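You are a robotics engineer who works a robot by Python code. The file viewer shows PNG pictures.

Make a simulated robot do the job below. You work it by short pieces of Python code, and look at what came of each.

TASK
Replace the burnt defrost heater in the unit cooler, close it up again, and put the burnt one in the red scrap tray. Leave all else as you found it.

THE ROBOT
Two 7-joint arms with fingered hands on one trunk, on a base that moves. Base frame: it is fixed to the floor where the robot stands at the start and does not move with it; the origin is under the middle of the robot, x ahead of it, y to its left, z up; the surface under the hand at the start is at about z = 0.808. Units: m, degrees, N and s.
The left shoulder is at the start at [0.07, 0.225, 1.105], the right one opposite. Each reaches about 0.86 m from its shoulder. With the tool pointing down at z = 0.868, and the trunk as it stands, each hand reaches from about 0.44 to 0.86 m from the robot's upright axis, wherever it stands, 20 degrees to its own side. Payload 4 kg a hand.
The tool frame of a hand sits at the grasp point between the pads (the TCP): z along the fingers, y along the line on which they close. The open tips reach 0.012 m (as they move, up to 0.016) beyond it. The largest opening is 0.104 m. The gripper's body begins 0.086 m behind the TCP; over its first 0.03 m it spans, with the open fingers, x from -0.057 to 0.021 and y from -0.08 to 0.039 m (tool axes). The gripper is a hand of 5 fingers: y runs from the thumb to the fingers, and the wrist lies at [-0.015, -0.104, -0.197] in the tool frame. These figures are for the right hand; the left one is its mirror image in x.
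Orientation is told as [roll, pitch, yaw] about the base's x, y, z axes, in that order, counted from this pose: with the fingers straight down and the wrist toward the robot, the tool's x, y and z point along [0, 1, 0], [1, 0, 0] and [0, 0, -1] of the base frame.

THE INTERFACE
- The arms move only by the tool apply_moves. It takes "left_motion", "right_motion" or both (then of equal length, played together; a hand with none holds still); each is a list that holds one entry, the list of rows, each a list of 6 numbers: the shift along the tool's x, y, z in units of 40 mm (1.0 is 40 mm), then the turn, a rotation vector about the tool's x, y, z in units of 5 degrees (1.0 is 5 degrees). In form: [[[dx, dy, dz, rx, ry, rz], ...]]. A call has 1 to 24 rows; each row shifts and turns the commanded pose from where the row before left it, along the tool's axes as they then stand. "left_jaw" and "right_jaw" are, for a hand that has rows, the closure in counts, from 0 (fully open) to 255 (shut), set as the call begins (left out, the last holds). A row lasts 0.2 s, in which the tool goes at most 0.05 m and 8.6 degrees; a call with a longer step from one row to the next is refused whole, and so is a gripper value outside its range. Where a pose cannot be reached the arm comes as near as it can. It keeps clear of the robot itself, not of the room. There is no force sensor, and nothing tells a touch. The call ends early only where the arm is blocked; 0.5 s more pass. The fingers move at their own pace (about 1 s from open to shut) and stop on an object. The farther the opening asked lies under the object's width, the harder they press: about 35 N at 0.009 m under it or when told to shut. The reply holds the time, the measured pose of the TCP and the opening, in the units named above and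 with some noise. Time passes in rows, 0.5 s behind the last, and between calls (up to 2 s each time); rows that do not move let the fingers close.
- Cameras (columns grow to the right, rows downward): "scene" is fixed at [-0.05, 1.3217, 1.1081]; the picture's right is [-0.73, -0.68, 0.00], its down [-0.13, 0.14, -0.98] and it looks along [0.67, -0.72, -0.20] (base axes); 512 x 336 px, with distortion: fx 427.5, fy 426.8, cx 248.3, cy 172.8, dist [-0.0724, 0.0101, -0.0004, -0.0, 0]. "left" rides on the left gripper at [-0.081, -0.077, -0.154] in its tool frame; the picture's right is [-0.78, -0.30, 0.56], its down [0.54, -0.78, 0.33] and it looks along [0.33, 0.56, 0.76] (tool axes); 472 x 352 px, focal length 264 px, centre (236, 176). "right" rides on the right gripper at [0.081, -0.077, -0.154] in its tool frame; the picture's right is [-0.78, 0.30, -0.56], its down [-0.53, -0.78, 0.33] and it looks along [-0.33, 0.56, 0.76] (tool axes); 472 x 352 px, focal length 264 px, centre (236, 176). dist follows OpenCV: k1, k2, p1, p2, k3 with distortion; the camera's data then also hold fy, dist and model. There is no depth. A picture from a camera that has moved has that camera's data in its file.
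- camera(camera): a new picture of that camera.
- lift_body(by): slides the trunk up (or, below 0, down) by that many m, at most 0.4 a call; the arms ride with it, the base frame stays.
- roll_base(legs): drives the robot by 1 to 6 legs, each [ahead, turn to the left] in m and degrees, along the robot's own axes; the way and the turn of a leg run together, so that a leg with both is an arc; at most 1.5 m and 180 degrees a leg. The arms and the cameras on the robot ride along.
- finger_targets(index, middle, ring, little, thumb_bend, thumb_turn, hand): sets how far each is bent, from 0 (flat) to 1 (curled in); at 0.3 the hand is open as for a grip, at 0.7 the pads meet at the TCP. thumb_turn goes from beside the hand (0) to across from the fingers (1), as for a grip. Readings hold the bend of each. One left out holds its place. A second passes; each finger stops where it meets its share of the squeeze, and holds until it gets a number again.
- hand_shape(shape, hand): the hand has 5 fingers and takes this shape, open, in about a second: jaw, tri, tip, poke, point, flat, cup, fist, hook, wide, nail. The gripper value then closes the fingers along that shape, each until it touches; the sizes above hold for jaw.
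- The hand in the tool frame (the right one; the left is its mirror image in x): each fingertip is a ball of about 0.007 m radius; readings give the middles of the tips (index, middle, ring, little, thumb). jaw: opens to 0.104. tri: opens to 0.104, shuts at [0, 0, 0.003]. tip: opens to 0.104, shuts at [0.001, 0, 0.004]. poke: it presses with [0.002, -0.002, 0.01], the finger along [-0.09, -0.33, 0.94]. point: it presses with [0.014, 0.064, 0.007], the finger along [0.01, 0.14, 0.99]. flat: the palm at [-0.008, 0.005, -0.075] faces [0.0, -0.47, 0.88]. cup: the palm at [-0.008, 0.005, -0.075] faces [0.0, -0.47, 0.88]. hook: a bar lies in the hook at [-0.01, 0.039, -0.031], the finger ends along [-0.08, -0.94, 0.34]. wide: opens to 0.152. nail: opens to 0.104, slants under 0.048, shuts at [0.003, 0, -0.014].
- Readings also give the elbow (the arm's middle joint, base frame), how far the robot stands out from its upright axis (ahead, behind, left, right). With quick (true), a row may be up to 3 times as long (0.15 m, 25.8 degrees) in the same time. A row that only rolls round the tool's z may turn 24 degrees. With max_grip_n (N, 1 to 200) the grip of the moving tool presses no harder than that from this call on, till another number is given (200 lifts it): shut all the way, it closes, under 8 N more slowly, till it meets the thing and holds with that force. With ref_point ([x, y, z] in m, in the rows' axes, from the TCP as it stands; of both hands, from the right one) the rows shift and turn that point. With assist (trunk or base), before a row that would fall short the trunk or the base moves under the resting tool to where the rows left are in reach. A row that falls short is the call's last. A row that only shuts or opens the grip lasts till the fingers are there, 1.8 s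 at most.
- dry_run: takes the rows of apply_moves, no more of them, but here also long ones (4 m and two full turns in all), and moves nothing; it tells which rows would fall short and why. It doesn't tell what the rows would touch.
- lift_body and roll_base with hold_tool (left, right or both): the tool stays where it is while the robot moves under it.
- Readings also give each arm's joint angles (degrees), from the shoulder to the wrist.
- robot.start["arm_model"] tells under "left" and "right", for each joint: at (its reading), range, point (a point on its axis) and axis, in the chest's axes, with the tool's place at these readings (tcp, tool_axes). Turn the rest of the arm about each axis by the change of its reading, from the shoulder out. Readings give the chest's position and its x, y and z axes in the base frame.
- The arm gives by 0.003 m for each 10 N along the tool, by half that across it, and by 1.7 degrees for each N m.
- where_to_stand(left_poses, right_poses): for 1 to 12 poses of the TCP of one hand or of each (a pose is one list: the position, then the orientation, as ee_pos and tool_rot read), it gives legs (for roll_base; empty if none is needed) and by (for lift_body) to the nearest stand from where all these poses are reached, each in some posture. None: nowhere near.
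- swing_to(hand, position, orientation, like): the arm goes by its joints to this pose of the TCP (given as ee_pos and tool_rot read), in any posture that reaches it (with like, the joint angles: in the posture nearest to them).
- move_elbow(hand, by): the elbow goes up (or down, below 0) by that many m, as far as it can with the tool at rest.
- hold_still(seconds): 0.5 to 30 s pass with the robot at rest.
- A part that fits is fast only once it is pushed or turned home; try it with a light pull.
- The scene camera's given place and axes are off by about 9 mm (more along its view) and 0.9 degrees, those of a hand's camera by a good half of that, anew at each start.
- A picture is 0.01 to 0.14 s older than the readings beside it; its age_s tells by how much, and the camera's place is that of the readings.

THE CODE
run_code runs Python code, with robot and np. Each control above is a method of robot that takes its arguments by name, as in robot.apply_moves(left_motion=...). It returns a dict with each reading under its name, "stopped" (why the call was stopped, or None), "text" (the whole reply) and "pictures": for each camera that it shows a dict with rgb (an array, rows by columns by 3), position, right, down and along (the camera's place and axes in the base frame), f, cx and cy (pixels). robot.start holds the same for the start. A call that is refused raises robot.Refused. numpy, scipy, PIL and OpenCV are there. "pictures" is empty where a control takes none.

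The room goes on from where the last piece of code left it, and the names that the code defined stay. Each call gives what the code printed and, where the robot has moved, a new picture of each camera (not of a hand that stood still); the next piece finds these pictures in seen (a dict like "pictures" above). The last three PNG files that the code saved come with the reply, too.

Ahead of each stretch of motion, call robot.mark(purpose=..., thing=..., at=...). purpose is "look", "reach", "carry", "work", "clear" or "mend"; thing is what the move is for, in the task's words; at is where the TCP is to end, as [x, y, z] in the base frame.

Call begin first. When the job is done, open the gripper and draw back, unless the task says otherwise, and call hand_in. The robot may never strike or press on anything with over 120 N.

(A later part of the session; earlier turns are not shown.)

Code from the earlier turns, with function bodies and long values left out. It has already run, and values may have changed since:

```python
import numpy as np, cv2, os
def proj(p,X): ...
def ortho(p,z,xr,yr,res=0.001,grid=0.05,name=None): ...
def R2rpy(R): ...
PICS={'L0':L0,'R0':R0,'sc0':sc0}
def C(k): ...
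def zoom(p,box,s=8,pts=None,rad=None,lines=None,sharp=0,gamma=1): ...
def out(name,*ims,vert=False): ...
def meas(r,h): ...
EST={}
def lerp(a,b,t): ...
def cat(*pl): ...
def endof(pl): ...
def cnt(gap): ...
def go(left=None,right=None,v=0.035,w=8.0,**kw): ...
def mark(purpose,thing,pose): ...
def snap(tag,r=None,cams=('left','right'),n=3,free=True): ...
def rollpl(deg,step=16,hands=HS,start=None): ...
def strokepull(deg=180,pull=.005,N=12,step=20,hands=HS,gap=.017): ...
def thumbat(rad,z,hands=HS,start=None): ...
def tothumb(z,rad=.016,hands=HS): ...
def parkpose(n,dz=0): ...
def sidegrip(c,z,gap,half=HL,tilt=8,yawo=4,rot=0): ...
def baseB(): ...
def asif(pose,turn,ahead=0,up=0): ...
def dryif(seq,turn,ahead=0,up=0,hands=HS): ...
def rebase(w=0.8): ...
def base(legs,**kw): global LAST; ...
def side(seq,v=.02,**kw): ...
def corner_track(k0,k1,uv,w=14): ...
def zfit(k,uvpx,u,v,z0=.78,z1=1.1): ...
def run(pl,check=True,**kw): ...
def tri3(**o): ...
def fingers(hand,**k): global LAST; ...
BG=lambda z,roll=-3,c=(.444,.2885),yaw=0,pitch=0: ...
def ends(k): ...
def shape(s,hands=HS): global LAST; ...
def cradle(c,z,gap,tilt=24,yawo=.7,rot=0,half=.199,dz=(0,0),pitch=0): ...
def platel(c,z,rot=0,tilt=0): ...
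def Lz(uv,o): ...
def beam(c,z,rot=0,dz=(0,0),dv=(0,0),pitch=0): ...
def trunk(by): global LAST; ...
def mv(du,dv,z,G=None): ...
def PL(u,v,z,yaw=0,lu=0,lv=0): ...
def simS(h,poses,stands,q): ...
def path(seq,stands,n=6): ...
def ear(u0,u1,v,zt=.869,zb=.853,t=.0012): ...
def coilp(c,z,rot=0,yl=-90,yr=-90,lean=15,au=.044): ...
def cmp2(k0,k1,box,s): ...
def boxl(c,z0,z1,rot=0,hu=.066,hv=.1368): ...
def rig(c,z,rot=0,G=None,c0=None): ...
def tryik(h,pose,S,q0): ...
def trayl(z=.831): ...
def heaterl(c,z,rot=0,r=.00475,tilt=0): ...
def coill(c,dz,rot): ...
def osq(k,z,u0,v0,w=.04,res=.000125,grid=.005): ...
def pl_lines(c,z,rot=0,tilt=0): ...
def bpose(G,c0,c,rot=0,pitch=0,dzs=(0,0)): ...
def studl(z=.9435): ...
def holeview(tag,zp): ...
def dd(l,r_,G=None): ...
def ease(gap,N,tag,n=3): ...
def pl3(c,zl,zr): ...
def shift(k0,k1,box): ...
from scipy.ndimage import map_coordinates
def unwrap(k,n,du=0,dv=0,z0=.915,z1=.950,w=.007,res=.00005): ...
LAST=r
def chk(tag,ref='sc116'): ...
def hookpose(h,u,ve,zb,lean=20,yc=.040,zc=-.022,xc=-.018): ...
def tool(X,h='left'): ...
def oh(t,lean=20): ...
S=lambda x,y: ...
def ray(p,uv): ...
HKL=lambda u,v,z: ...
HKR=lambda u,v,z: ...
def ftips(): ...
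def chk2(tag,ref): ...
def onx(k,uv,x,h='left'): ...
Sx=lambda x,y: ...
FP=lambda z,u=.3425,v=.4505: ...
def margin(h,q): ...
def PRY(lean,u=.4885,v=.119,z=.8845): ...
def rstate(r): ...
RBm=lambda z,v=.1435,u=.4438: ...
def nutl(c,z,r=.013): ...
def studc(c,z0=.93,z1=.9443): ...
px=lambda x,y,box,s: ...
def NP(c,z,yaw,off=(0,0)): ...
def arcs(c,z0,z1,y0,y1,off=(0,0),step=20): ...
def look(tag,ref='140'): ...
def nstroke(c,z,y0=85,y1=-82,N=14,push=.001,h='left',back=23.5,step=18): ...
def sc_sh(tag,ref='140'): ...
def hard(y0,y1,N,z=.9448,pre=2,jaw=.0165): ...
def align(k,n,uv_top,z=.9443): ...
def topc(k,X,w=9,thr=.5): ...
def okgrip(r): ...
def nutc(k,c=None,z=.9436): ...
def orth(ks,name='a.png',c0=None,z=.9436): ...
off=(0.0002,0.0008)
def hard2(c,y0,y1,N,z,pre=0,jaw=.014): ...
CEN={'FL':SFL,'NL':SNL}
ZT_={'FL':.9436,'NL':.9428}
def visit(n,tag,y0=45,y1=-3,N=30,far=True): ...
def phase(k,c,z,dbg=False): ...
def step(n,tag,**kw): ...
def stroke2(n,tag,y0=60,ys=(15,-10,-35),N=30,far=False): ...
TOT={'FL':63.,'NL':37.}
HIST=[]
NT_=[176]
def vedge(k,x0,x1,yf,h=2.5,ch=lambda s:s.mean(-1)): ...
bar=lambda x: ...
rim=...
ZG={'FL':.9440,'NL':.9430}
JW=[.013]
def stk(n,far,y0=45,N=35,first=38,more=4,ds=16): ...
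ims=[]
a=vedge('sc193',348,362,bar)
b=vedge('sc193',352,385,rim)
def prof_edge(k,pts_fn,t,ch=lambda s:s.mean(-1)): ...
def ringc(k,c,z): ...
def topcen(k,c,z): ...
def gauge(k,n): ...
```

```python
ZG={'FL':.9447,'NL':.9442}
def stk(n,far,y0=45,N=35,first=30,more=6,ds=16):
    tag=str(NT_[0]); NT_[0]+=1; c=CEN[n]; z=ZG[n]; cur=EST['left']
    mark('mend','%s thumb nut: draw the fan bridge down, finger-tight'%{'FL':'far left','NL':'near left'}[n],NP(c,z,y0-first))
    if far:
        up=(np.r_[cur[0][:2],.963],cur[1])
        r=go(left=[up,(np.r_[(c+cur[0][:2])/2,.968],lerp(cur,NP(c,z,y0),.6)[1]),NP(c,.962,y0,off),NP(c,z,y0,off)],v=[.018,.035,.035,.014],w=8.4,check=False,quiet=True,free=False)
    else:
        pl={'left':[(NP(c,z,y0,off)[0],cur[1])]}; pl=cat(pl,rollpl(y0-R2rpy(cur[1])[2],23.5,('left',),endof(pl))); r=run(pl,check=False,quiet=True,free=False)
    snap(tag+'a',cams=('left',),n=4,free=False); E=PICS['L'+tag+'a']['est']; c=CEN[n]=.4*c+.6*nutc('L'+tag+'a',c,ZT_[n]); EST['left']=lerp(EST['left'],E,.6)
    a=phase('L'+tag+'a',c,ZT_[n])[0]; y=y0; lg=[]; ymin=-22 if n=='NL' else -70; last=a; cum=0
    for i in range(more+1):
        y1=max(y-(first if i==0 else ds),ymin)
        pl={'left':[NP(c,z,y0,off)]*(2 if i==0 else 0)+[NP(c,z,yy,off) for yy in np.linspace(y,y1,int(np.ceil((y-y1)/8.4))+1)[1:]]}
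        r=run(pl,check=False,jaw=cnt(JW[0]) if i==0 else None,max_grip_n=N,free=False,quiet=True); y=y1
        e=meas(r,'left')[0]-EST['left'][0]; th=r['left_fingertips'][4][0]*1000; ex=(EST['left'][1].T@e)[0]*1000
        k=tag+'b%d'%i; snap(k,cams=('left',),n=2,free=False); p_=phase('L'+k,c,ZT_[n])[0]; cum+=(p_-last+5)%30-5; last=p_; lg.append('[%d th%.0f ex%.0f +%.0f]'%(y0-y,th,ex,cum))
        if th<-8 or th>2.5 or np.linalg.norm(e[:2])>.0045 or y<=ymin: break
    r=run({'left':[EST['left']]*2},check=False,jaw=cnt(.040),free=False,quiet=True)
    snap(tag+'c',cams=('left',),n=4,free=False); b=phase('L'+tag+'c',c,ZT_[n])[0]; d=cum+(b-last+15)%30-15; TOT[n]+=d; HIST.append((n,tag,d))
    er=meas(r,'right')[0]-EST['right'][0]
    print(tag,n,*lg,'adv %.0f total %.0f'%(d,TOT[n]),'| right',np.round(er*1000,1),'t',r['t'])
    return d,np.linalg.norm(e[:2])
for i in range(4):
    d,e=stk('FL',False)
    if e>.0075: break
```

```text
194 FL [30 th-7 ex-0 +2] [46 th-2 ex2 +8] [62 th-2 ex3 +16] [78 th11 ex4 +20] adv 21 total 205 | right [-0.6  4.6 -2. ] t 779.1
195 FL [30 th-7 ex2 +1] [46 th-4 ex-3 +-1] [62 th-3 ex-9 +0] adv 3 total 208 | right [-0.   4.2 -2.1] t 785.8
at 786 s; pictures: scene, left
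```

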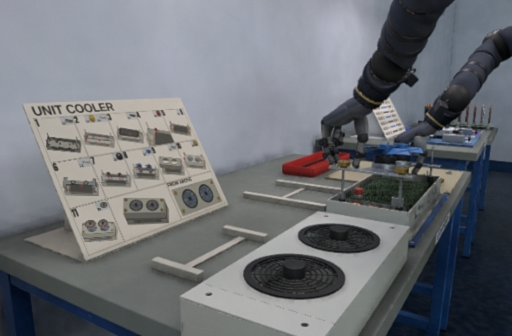

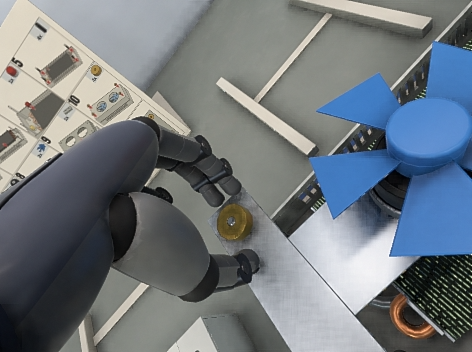

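```python
import inspect
snap('196p',cams=('left','right','scene'),n=4,free=False)
out('a.png',zoom(C('L196p'),(0,0,472,352),2,gamma=.8),zoom(C('R196p'),(0,0,472,352),2,gamma=.8))
out('b.png',zoom(C('sc196p'),(260,90,512,260),6,gamma=.7))
print(LAST['text'])
```

```text
t: 785.8
left_ee_pos: [0.4048, 0.5573, 0.9453]
left_tool_rot: [0.0, 0.0, -6.3]
left_finger_gap: 0.0398
left_shape: tri
left_bend: [0.55, 0.54, 0.95, 0.97, 0.55, 1.0]
left_fingertips: [[-0.0076, 0.0268, 0.0038], [0.0089, 0.0271, 0.0045], [0.0252, -0.0071, -0.0563], [0.0367, -0.008, -0.0618], [0.0004, -0.0278, 0.0031]]
left_joint angles: [92.8, 47.5, -117.0, 110.8, 44.2, -45.8, 69.6]
left_elbow: [0.116, 0.7952, 1.2713]
right_ee_pos: [0.4105, 0.2188, 0.8764]
right_tool_rot: [4.0, 0.0, 11.1]
right_finger_gap: 0.038
right_shape: tip
right_bend: [0.62, 1.0, 1.0, 1.0, 0.53, 0.98]
right_fingertips: [[0.0024, 0.0196, 0.0019], [-0.0092, -0.0022, -0.0595], [-0.0253, -0.004, -0.0658], [-0.0371, -0.0065, -0.0696], [0.0052, -0.023, 0.0002]]
right_joint angles: [81.6, 47.3, -119.3, 117.1, -156.5, 57.3, -79.0]
right_elbow: [0.2854, -0.0979, 1.2235]
left joints allow a turn about the tool's z of: [20.0, -130.0]
trunk travel left (down, up): [-0.76, 0.18]
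robot x, y, heading: [-0.0979, 0.2902, 10.9]
stands out: [0.608, 0.27, 0.533, 0.53]
chest position: [-0.0969, 0.2931, 1.2688]
chest axes: [[0.9819, 0.1896, -0.0013], [-0.1896, 0.9819, -0.0008], [0.0011, 0.001, 1.0]]
at 786 s; pictures: a.png, b.png
```

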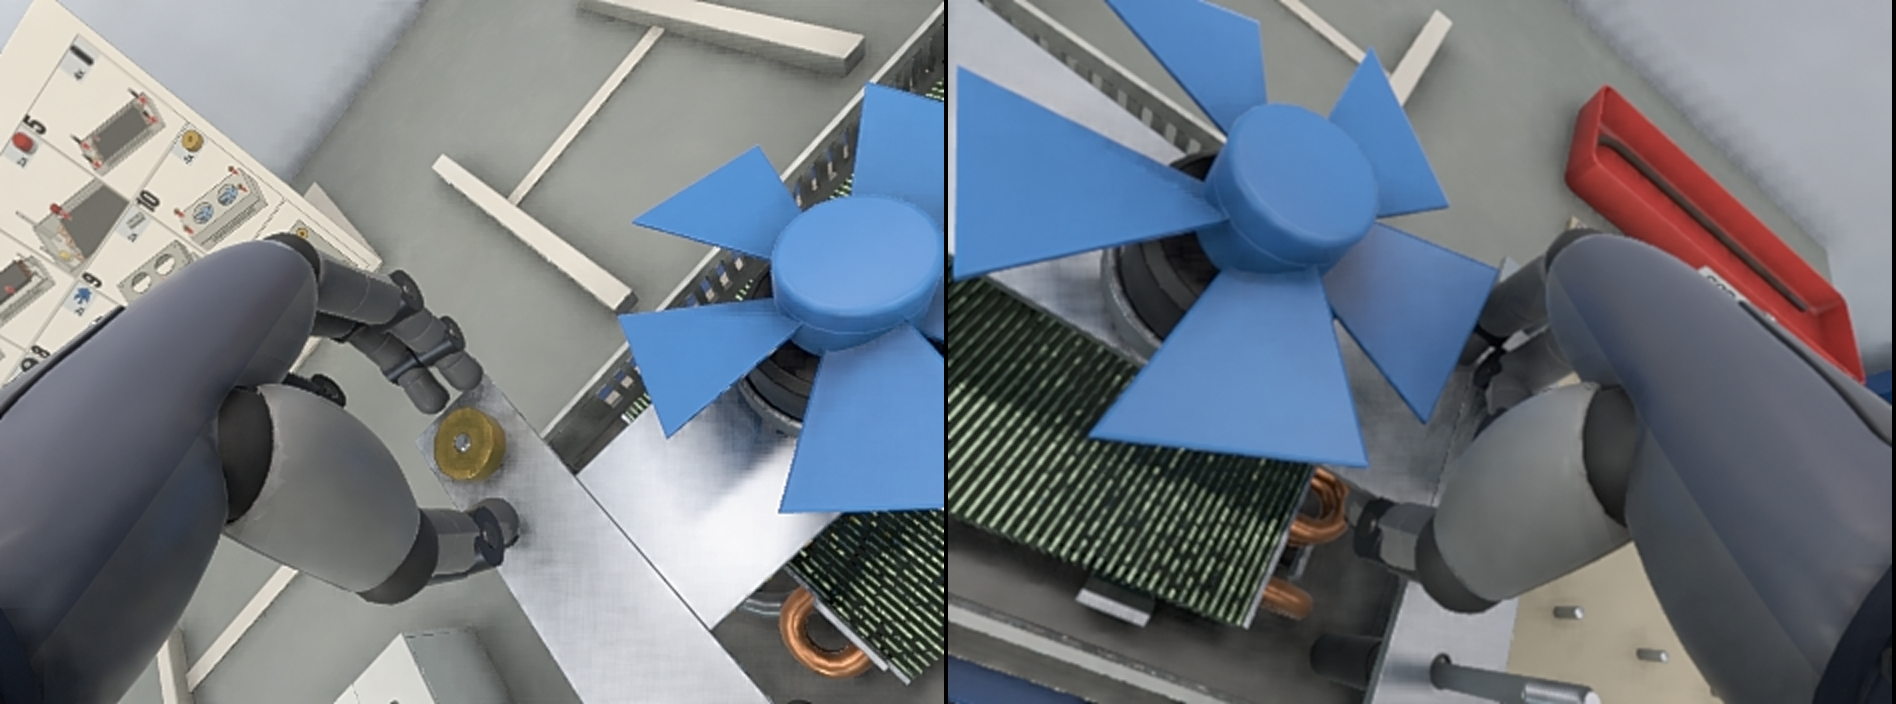

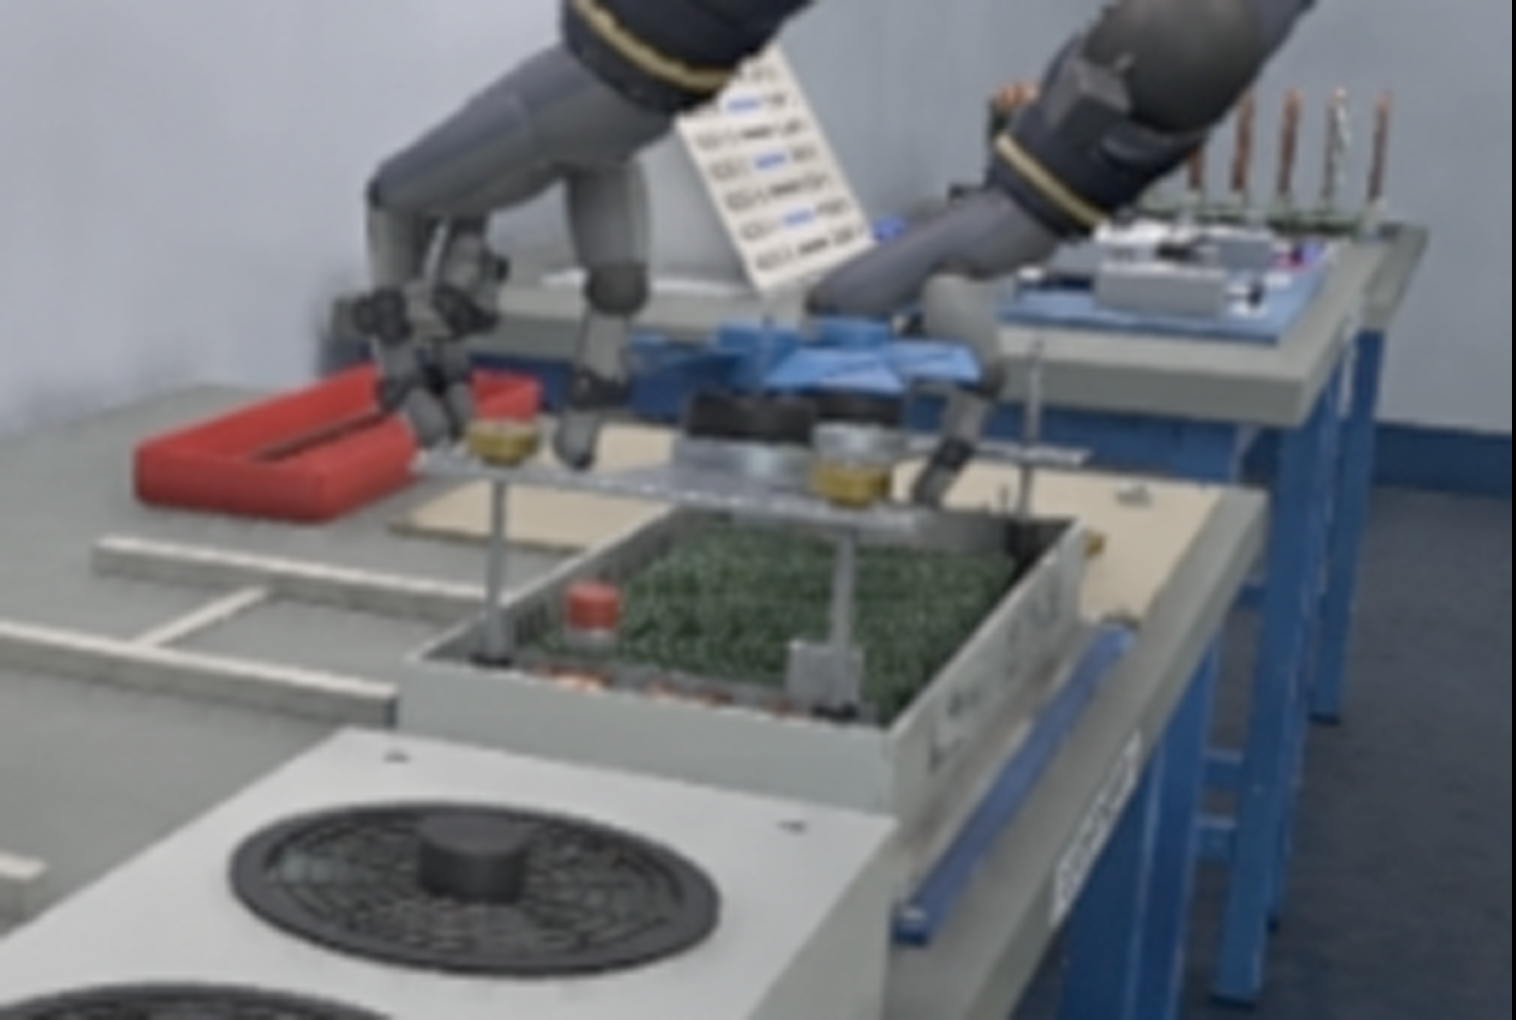

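```python
d,e=stk('NL',True)
if d>=10 and e<.006: d,e=stk('NL',False)
d,e=stk('FL',True)
if d>=10 and e<.006: d,e=stk('FL',False)
```

```text
196 NL [30 th-4 ex1 +13] [46 th-3 ex1 +27] [62 th-1 ex1 +38] [67 th6 ex3 +44] adv 43 total 135 | right [-0.1  4.1 -2.1] t 794.2
197 NL [30 th-8 ex1 +2] adv 1 total 136 | right [-0.   4.2 -2.1] t 799.0
198 FL [30 th-6 ex3 +2] [46 th-2 ex2 +21] [62 th-1 ex2 +35] [78 th10 ex5 +32] adv 34 total 242 | right [-0.3  4.6 -2.2] t 806.8
199 FL [30 th-5 ex1 +-3] [46 th-4 ex-2 +12] [62 th-3 ex-2 +29] [78 th-2 ex-6 +35] adv 29 total 272 | right [-0.1  4.  -2.2] t 815.7
at 816 s; pictures: scene, left
```

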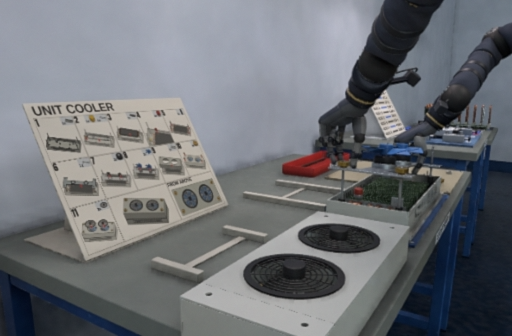

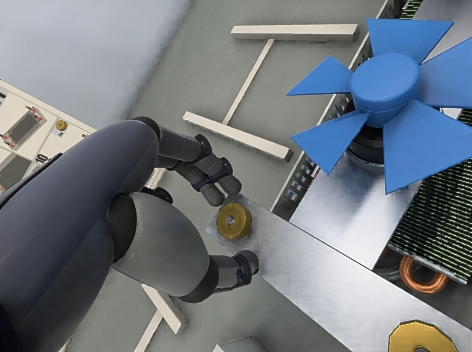

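```python
d,e=stk('FL',False)
d,e=stk('NL',True)
if d>=15 and e<.006: d,e=stk('NL',False)
d,e=stk('FL',True)
```

```text
200 FL [30 th-7 ex3 +1] [46 th-1 ex3 +9] [62 th9 ex6 +32] adv 30 total 302 | right [-0.2  4.1 -2.3] t 822.2
201 NL [30 th-5 ex0 +17] [46 th-4 ex-0 +34] [62 th-2 ex-1 +48] [67 th8 ex-0 +47] adv 46 total 182 | right [-0.2  4.3 -2.3] t 831.2
202 NL [30 th-7 ex-0 +3] [46 th0 ex2 +1] [62 th10 ex5 +-1] adv -2 total 180 | right [-0.4  4.7 -2.3] t 837.6
203 FL [30 th-7 ex0 +3] [46 th-5 ex-1 +20] [62 th13 ex2 +25] adv 25 total 327 | right [-0.3  4.4 -2.3] t 845.1
at 845 s; pictures: scene, left
```

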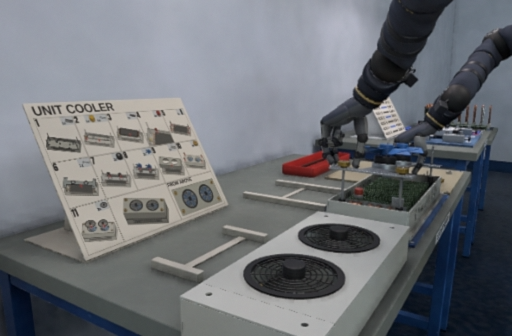

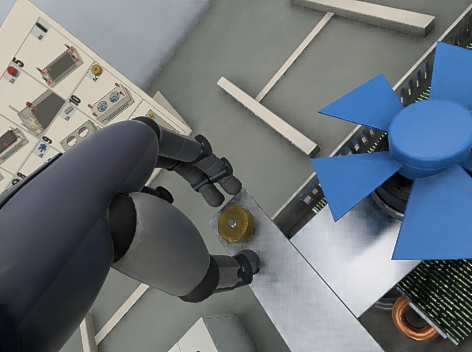

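```python
look('203s')
print([k for k in PICS if k.startswith('sc')][-30:])
for k in ('L178c','L187c','L195c','L199c','L203c'):
    try: print(k, np.round(gauge(k,'FL'),2), np.round(R2rpy(PICS[k]['est'][1])[2]))
    except Exception as e: print(k,e)
```

```text
('FLtip', array([0.18, 0.71])) ('NLbar', array([1.65, 1.34])) ('NRbar', array([ 0.  , -0.16])) ('panL', array([0.38, 0.03])) ('spacerNR', array([ 0.17, -0.07]))
['sc137', 'sc138', 'sc139', 'sc140', 'sc141', 'sc142_0', 'sc142_1', 'sc142', 'sc143', 'sc144', 'sc145', 'sc146', 'sc147', 'sc148', 'sc151_0', 'sc151', 'sc152', 'sc153', 'sc154', 'sc159', 'sc162', 'sc164', 'sc167', 'sc168', 'sc171', 'sc179', 'sc186', 'sc193', 'sc196p', 'sc203s']
L178c [ 0.28  1.26 -0.85] -10.0
L187c [ 0.22  1.42 -2.62] -5.0
L195c [0.13 1.49 1.  ] -17.0
L199c [ 0.23  1.86 -0.08] -33.0
L203c [0.3  2.03 0.27] -17.0
at 845 s; pictures: a.png, b.png
```

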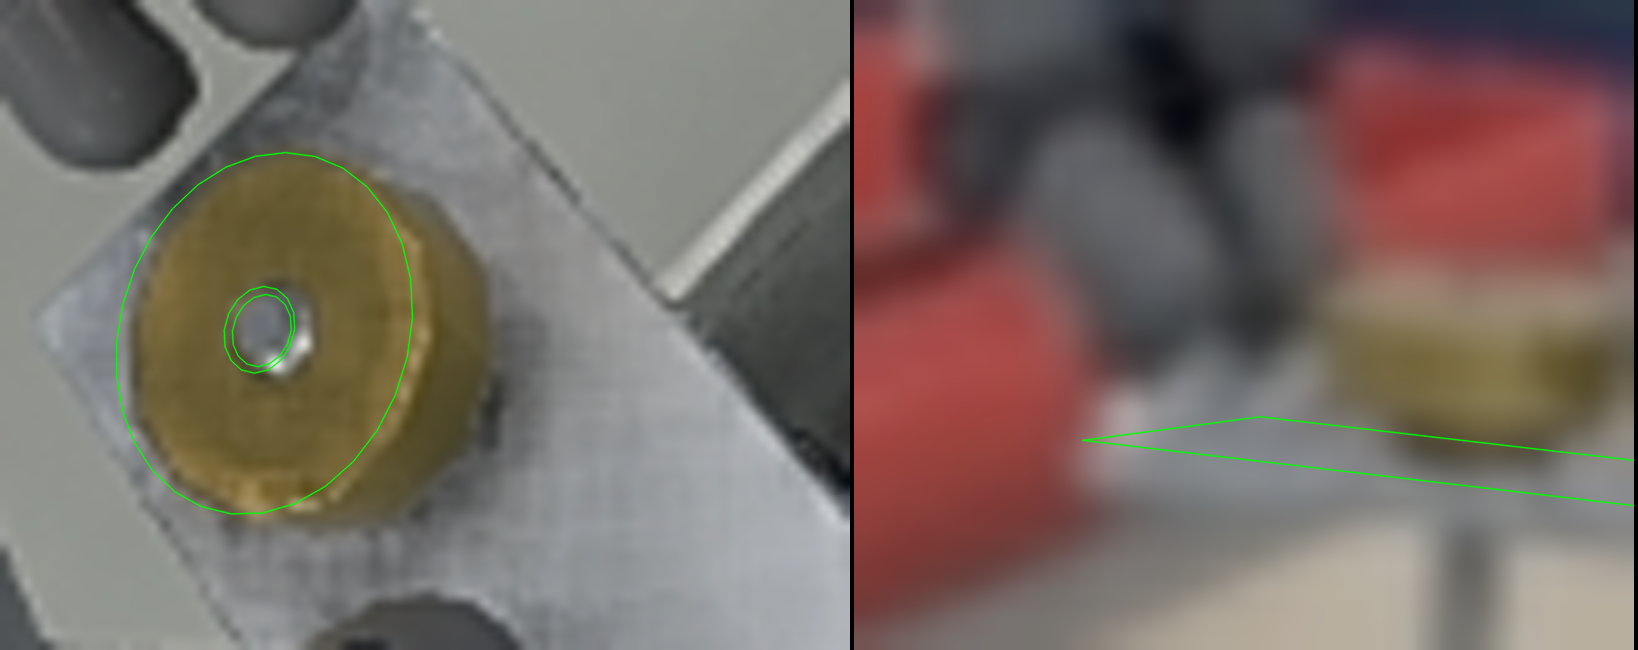

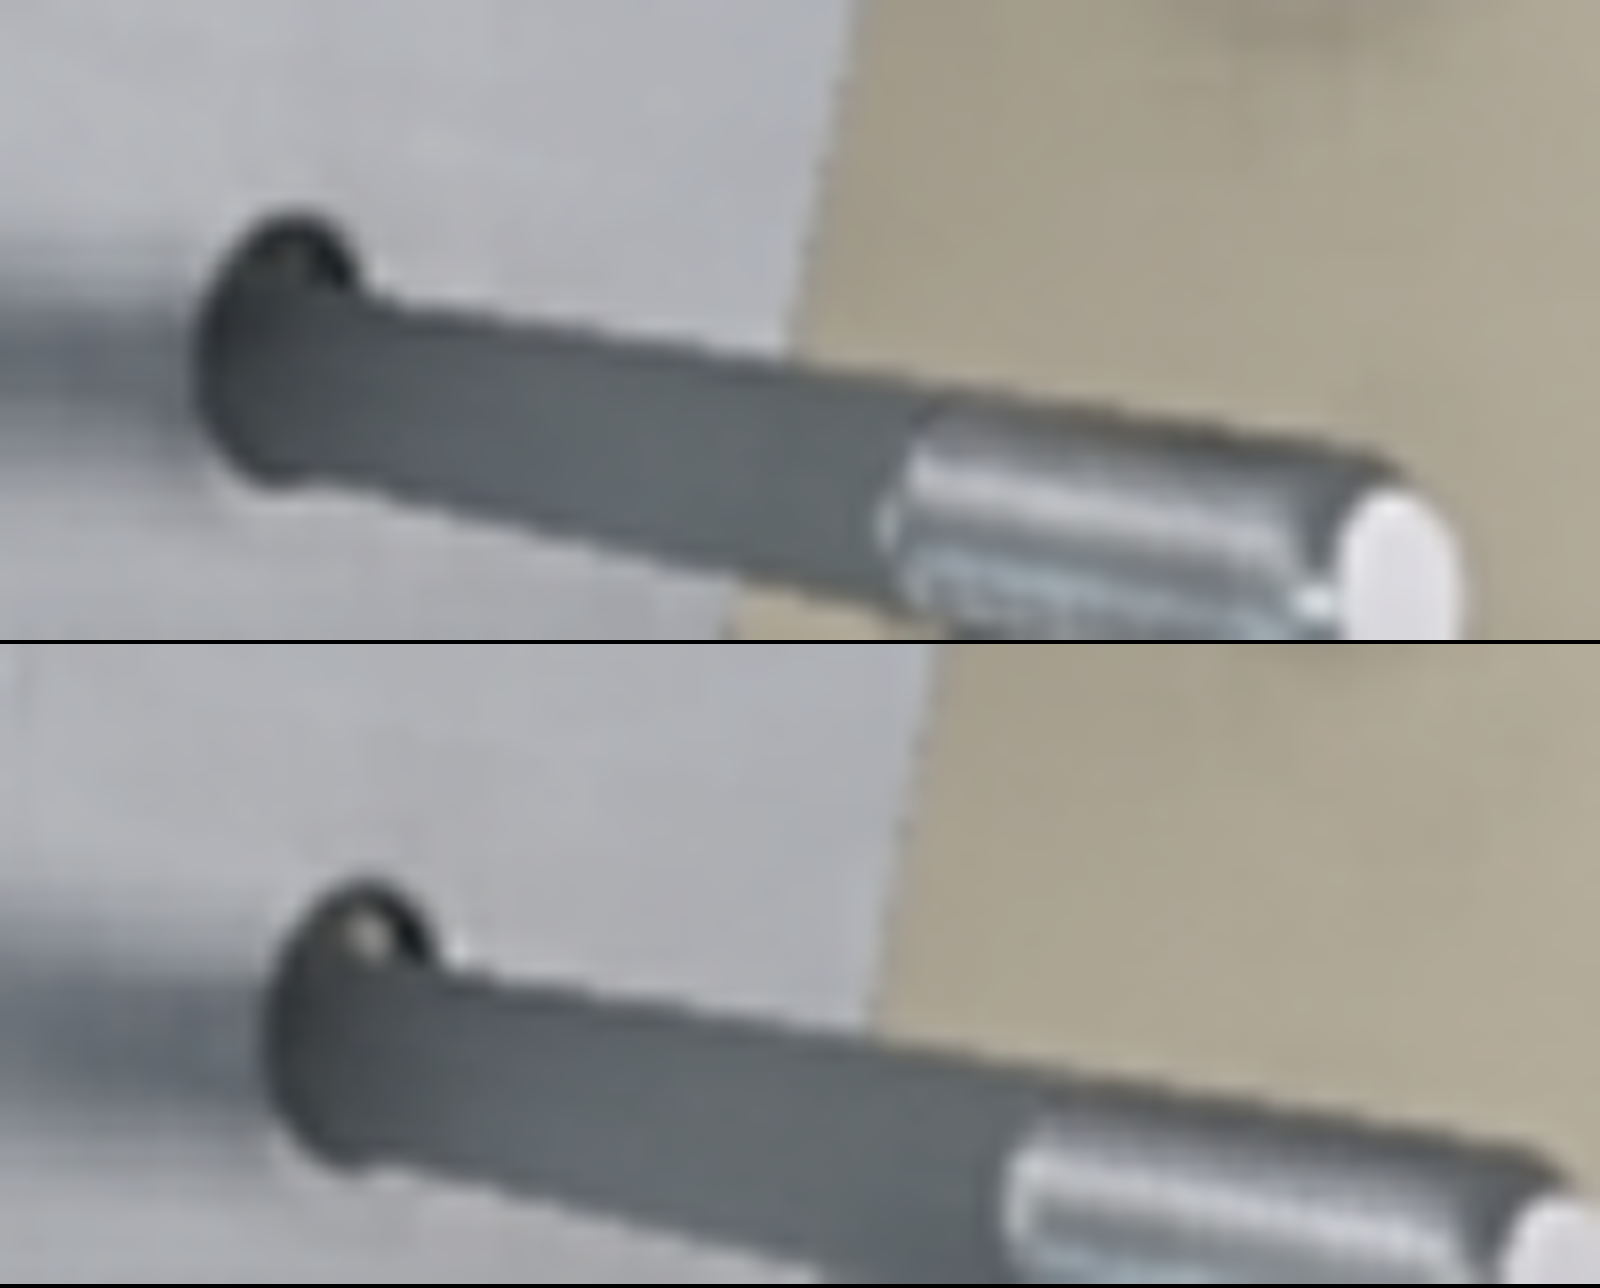

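```python
d,e=stk('FL',False)
if d>=20 and e<.006: d,e=stk('FL',False)
d,e=stk('NL',True)
d,e=stk('FL',True)
```

```text
204 FL [30 th-6 ex1 +3] [46 th-5 ex-2 +28] [62 th-3 ex-2 +46] [78 th-5 ex-2 +58] [94 th-5 ex-3 +75] [110 th-6 ex-6 +93] adv 102 total 430 | right [-0.3  4.5 -2.3] t 854.3
205 NL [30 th-4 ex-1 +16] [46 th-5 ex-1 +25] [62 th2 ex1 +24] [67 th1 ex1 +31] adv 31 total 211 | right [-0.3  4.5 -2.3] t 863.9
206 FL [30 th-6 ex1 +-1] [46 th-4 ex-1 +8] [62 th-4 ex-1 +24] [78 th5 ex1 +30] adv 28 total 457 | right [-0.3  4.3 -2.4] t 872.9
at 873 s; pictures: scene, left
```

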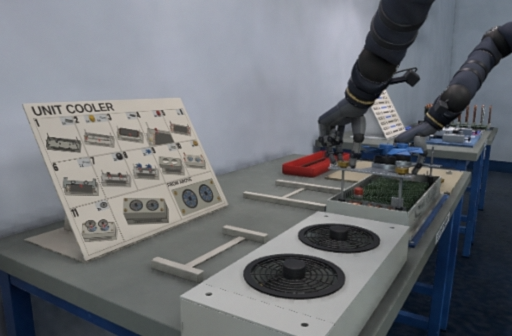

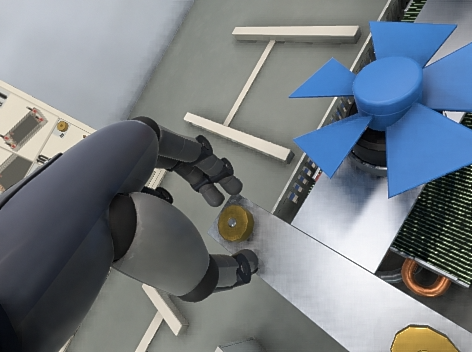

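```python
ZT_['FL']=.9431; ZG['FL']=.9443; ZT_['NL']=.9425; ZG['NL']=.9440
d,e=stk('FL',False)
if d>=20 and e<.006: d,e=stk('FL',False)
d,e=stk('NL',True)
if d>=20 and e<.006: d,e=stk('NL',False)
```

```text
207 FL [30 th-0 ex3 +1] [46 th-2 ex4 +4] [62 th9 ex5 +2] adv 2 total 459 | right [-0.4  4.3 -2.4] t 879.5
208 NL [30 th-4 ex2 +8] [46 th-2 ex2 +23] [62 th-1 ex1 +37] [67 th-1 ex1 +39] adv 38 total 249 | right [-0.3  4.3 -2.4] t 887.8
209 NL [30 th-6 ex1 +4] [46 th-5 ex-3 +0] [62 th-4 ex-3 +21] [67 th-4 ex-3 +23] adv 24 total 273 | right [-0.3  4.3 -2.4] t 894.9
at 895 s; pictures: scene, left
```

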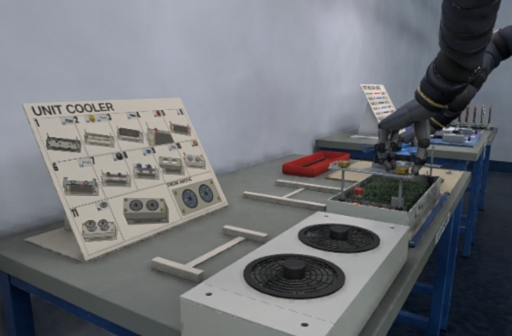

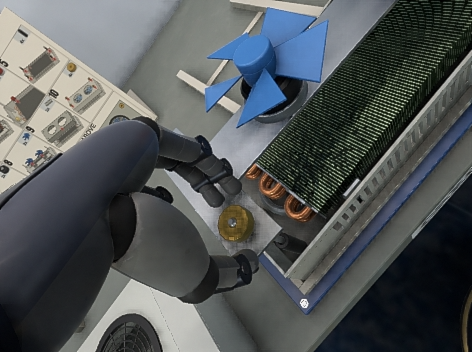

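```python
d,e=stk('NL',False)
d,e=stk('FL',True)
d,e=stk('FL',False)
if d>=20 and e<.006: d,e=stk('FL',False)
```

```text
210 NL [30 th-6 ex1 +2] [46 th-1 ex1 +2] [62 th-1 ex1 +16] [67 th1 ex3 +19] adv 16 total 288 | right [-0.3  4.3 -2.4] t 901.9
211 FL [30 th-4 ex1 +15] [46 th-1 ex-1 +36] [62 th-2 ex-1 +46] [78 th3 ex3 +46] adv 45 total 504 | right [-0.3  4.3 -3.4] t 910.6
212 FL [30 th-7 ex-0 +3] [46 th0 ex2 +1] [62 th1 ex3 +20] [78 th-0 ex2 +35] [94 th6 ex3 +43] adv 43 total 547 | right [-0.4  4.3 -3.4] t 919.1
213 FL [30 th-5 ex-0 +-0] [46 th1 ex1 +10] [62 th-0 ex2 +21] [78 th1 ex2 +41] [94 th0 ex3 +52] [110 th10 ex5 +49] adv 48 total 595 | right [-0.5  4.5 -3.4] t 928.1
at 928 s; pictures: scene, left
```

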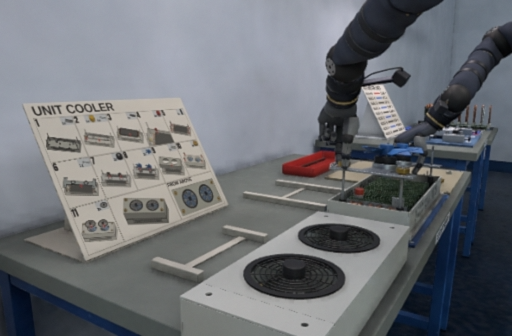

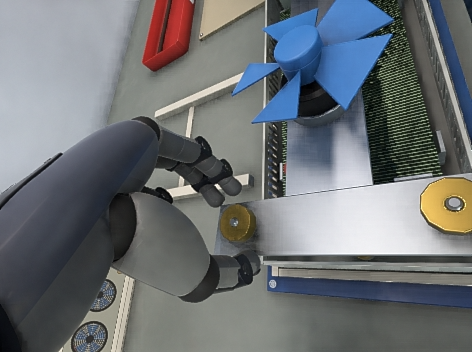

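```python
look('213s')
out('b.png',*[zoom(C(kk),(225,305,335,352),14,gamma=.7) for kk in ('R203s','R213s')],vert=True)
print(LAST['right_fingertips'],LAST['right_bend'],LAST['right_finger_gap'])
```

```text
('FLtip', array([0.21, 0.34])) ('NLbar', array([2.42, 1.49])) ('NRbar', array([ 0.09, -0.21])) ('panL', array([0.71, 0.18])) ('spacerNR', array([ 0.35, -0.07]))
[[0.0024, 0.0196, 0.0019], [-0.0092, -0.0022, -0.0595], [-0.0253, -0.004, -0.0658], [-0.0371, -0.0065, -0.0696], [0.0053, -0.0234, 0.001]] [0.62, 1.0, 1.0, 1.0, 0.53, 0.98] 0.0381
at 928 s; pictures: a.png, b.png
```

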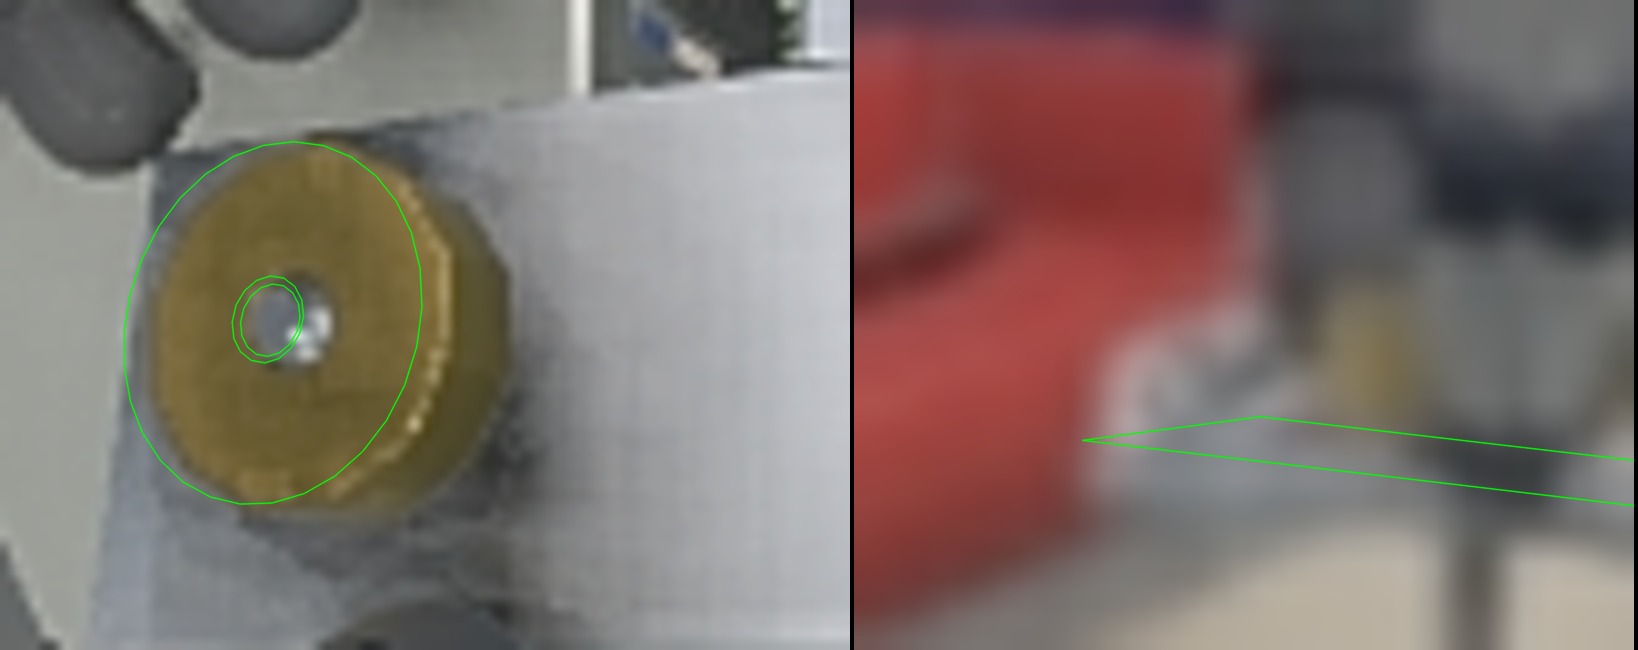

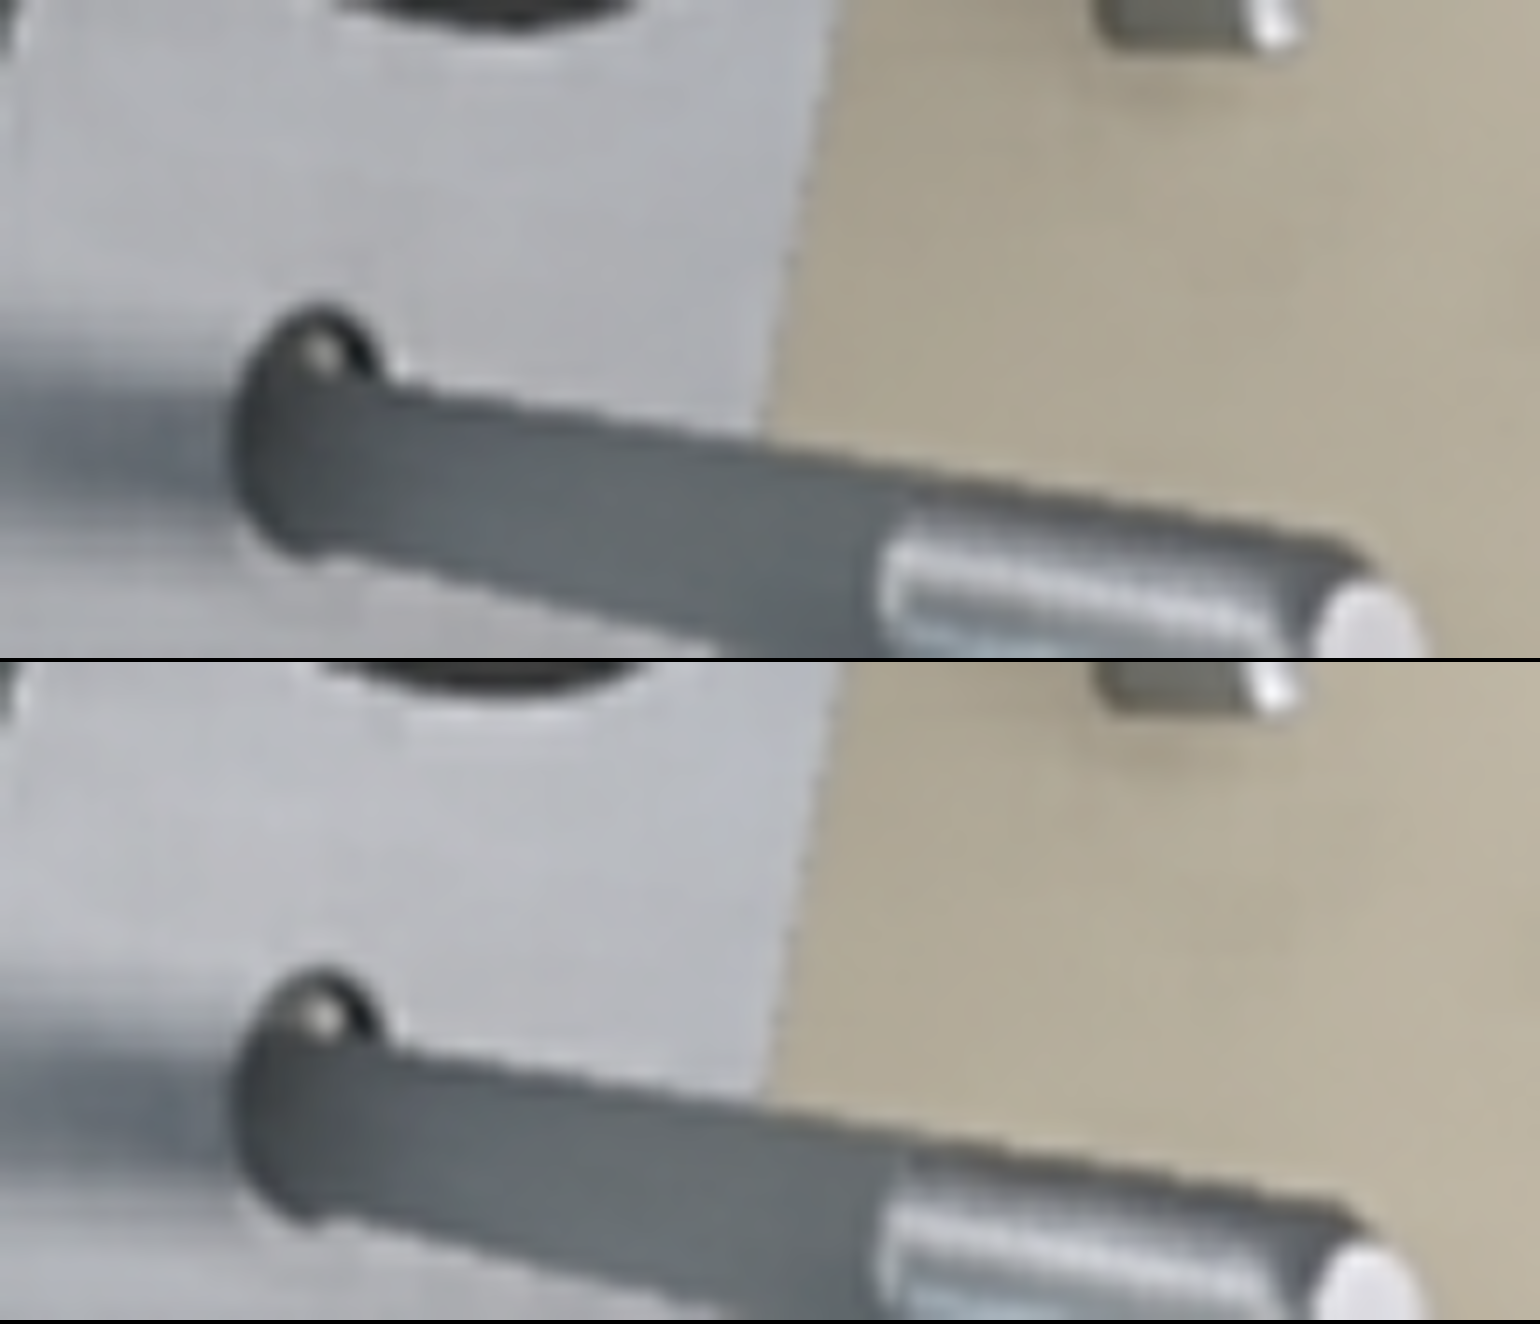

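```python
ks=[k for k in PICS if k.startswith('R1') or k.startswith('R2')]; print(ks[-16:])
def rel(k0,k1):
    a=shift(k0,k1,(238,322,256,346))[1]; b=shift(k0,k1,(284,334,306,351))[1]; return a,b,np.round(b-a,2)
for k in ks[-6:]:
    try: print(k,rel('R203s',k))
    except Exception as e: print(k,'x')
p=C('R213s'); print(proj(p,np.array([[.3842,.1146,.8935],[.3842,.1146,.8945],[.3842,.1146,.93],[.3842,.1146,.931]])))
```

```text
['R144', 'R145', 'R147', 'R148', 'R151_0', 'R151', 'R152', 'R153', 'R154', 'R167', 'R168', 'R171', 'R179', 'R196p', 'R203s', 'R213s']
R168 x
R171 x
R179 (array([-2.31, -1.25]), array([-2.89, -1.94]), array([-0.58, -0.69]))
R196p (array([-0.57, -0.11]), array([-0.01, -0.23]), array([ 0.56, -0.12]))
R203s (array([0., 0.]), array([0., 0.]), array([0., 0.]))
R213s (array([0.15, 0.19]), array([-0. ,  0.2]), array([-0.15,  0.01]))
[[243.9983 338.0849]
 [245.0257 338.3086]
 [291.113  348.3444]
 [292.756  348.7022]]
at 928 s; pictures: none, as the robot has not moved
```

```python
ZT_['FL']=.9428; ZG['FL']=.9440
d,e=stk('NL',True)
d,e=stk('NL',False)
if d>=20 and e<.006: d,e=stk('NL',False)
```

```text
214 NL [30 th-4 ex1 +19] [46 th-2 ex0 +29] [62 th-2 ex0 +44] [67 th-2 ex1 +51] adv 49 total 338 | right [-0.5  3.9 -3.5] t 937.8
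215 NL [30 th-6 ex-0 +4] [46 th-3 ex-1 +24] [62 th0 ex-1 +37] [67 th0 ex-1 +43] adv 41 total 378 | right [-0.5  4.1 -3.3] t 945.2
216 NL [30 th-7 ex0 +-1] [46 th-3 ex-1 +18] [62 th-3 ex-3 +36] [67 th-3 ex-3 +42] adv 42 total 420 | right [-0.5  4.1 -3.2] t 952.6
at 953 s; pictures: scene, left
```

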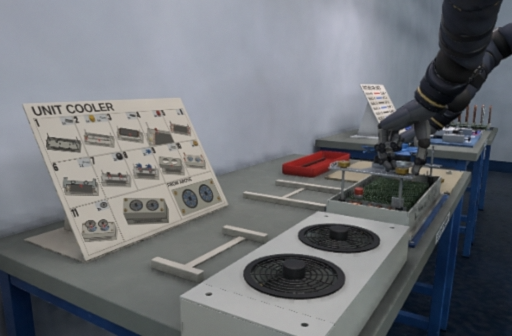

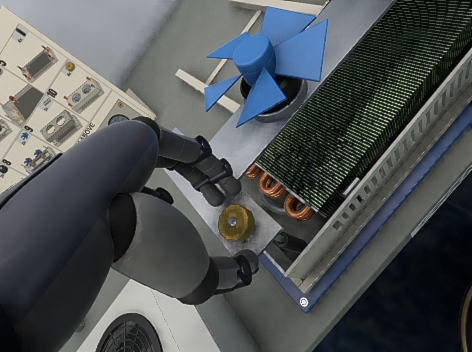

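```python
ZT_['NL']=.9420; ZG['NL']=.9435
d,e=stk('FL',True)
d,e=stk('FL',False)
```

```text
217 FL [30 th-3 ex-0 +16] [46 th-0 ex-2 +37] [62 th-2 ex-1 +49] [78 th-1 ex-1 +65] [94 th3 ex-2 +61] adv 62 total 657 | right [-0.5  4.1 -3.2] t 962.4
218 FL [30 th-4 ex1 +16] [46 th-1 ex-0 +40] [62 th-0 ex-0 +60] [78 th-0 ex-1 +74] [94 th1 ex-1 +92] [110 th-1 ex-1 +106] [115 th-1 ex-1 +111] adv 110 total 767 | right [-0.6  4.1 -3.2] t 972.2
at 972 s; pictures: scene, left
```

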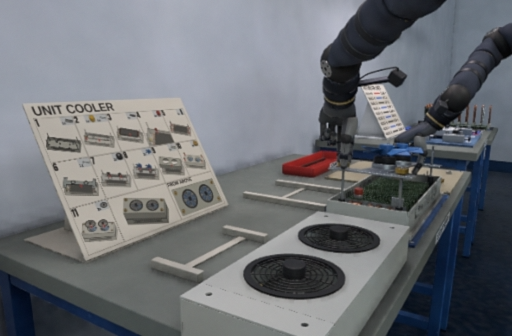

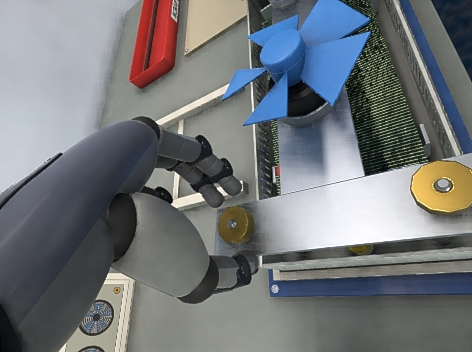

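```python
ZT_['FL']=.9423; ZG['FL']=.9436
d,e=stk('FL',False)
snap('219s',cams=('right','scene'),n=5,free=False); print(rel('R203s','R219s'))
```

```text
219 FL [30 th0 ex-1 +-2] [46 th0 ex-1 +13] [62 th0 ex0 +27] [78 th-0 ex1 +42] [94 th-0 ex2 +59] [110 th-0 ex1 +74] [115 th-0 ex1 +80] adv 80 total 847 | right [1.5 4.  0.5] t 983.7
(array([4.1, 1.1]), array([-4.72, -0.98]), array([-8.82, -2.08]))
at 984 s; pictures: scene, right
```

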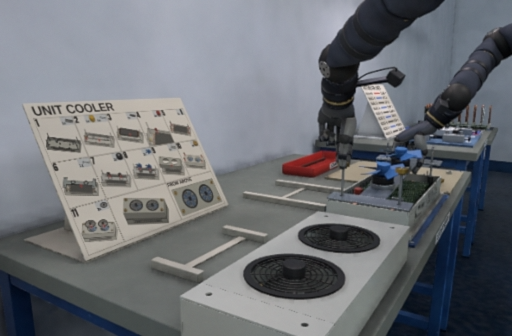

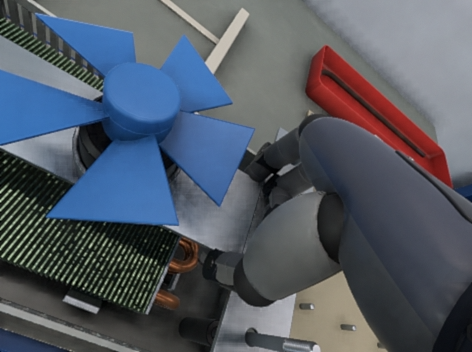

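```python
snap('219t',cams=('left','right','scene'),n=5,free=False)
out('a.png',zoom(C('L219t'),(0,0,472,352),2,gamma=.8),zoom(C('R219t'),(0,0,472,352),2,gamma=.8))
out('b.png',zoom(C('sc219t'),(300,120,470,240),9,gamma=.7))
out('c.png',*[unwrap(k,'NR',z0=.885,z1=.947,res=.00007) for k in ('R213s','R219t')])
print(LAST['text'])
print([ (k, [np.round(meas(PICS[k]['r'],'right')[0],4)]) for k in ('L219a','L219b0','L219b1','L219b2')])
```

```text
t: 983.7
left_ee_pos: [0.4076, 0.5578, 0.9439]
left_tool_rot: [0.0, 0.0, -59.2]
left_finger_gap: 0.0403
left_shape: tri
left_bend: [0.55, 0.55, 0.95, 0.96, 0.53, 1.0]
left_fingertips: [[-0.0093, 0.0262, 0.004], [0.0087, 0.0269, 0.0028], [0.0249, -0.0062, -0.0562], [0.0371, -0.0084, -0.0627], [0.0008, -0.0281, 0.0021]]
left_joint angles: [85.9, 47.4, -109.2, 90.7, 112.7, -36.7, -42.4]
left_elbow: [0.118, 0.7966, 1.2583]
right_ee_pos: [0.412, 0.2189, 0.879]
right_tool_rot: [3.6, -0.3, 10.9]
right_finger_gap: 0.0381
right_shape: tip
right_bend: [0.62, 1.0, 1.0, 1.0, 0.53, 0.98]
right_fingertips: [[0.0024, 0.0196, 0.0019], [-0.0092, -0.0022, -0.0595], [-0.0253, -0.004, -0.0658], [-0.0371, -0.0065, -0.0696], [0.0054, -0.0236, 0.0012]]
right_joint angles: [79.4, 46.9, -118.6, 115.8, -158.4, 57.4, -78.7]
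right_elbow: [0.2852, -0.0982, 1.2276]
left joints allow a turn about the tool's z of: [140.0, -10.0]
trunk travel left (down, up): [-0.777, 0.163]
robot x, y, heading: [-0.0974, 0.2913, 10.8]
stands out: [0.613, 0.27, 0.532, 0.528]
chest position: [-0.0971, 0.2935, 1.2832]
chest axes: [[0.9819, 0.1895, -0.0005], [-0.1895, 0.9819, -0.001], [0.0003, 0.0011, 1.0]]
[('L219a', [array([0.4459, 0.1371, 0.8791])]), ('L219b0', [array([0.4459, 0.1371, 0.8791])]), ('L219b1', [array([0.4459, 0.1371, 0.8791])]), ('L219b2', [array([0.4459, 0.1371, 0.8791])])]
at 984 s; pictures: a.png, b.png, c.png
```

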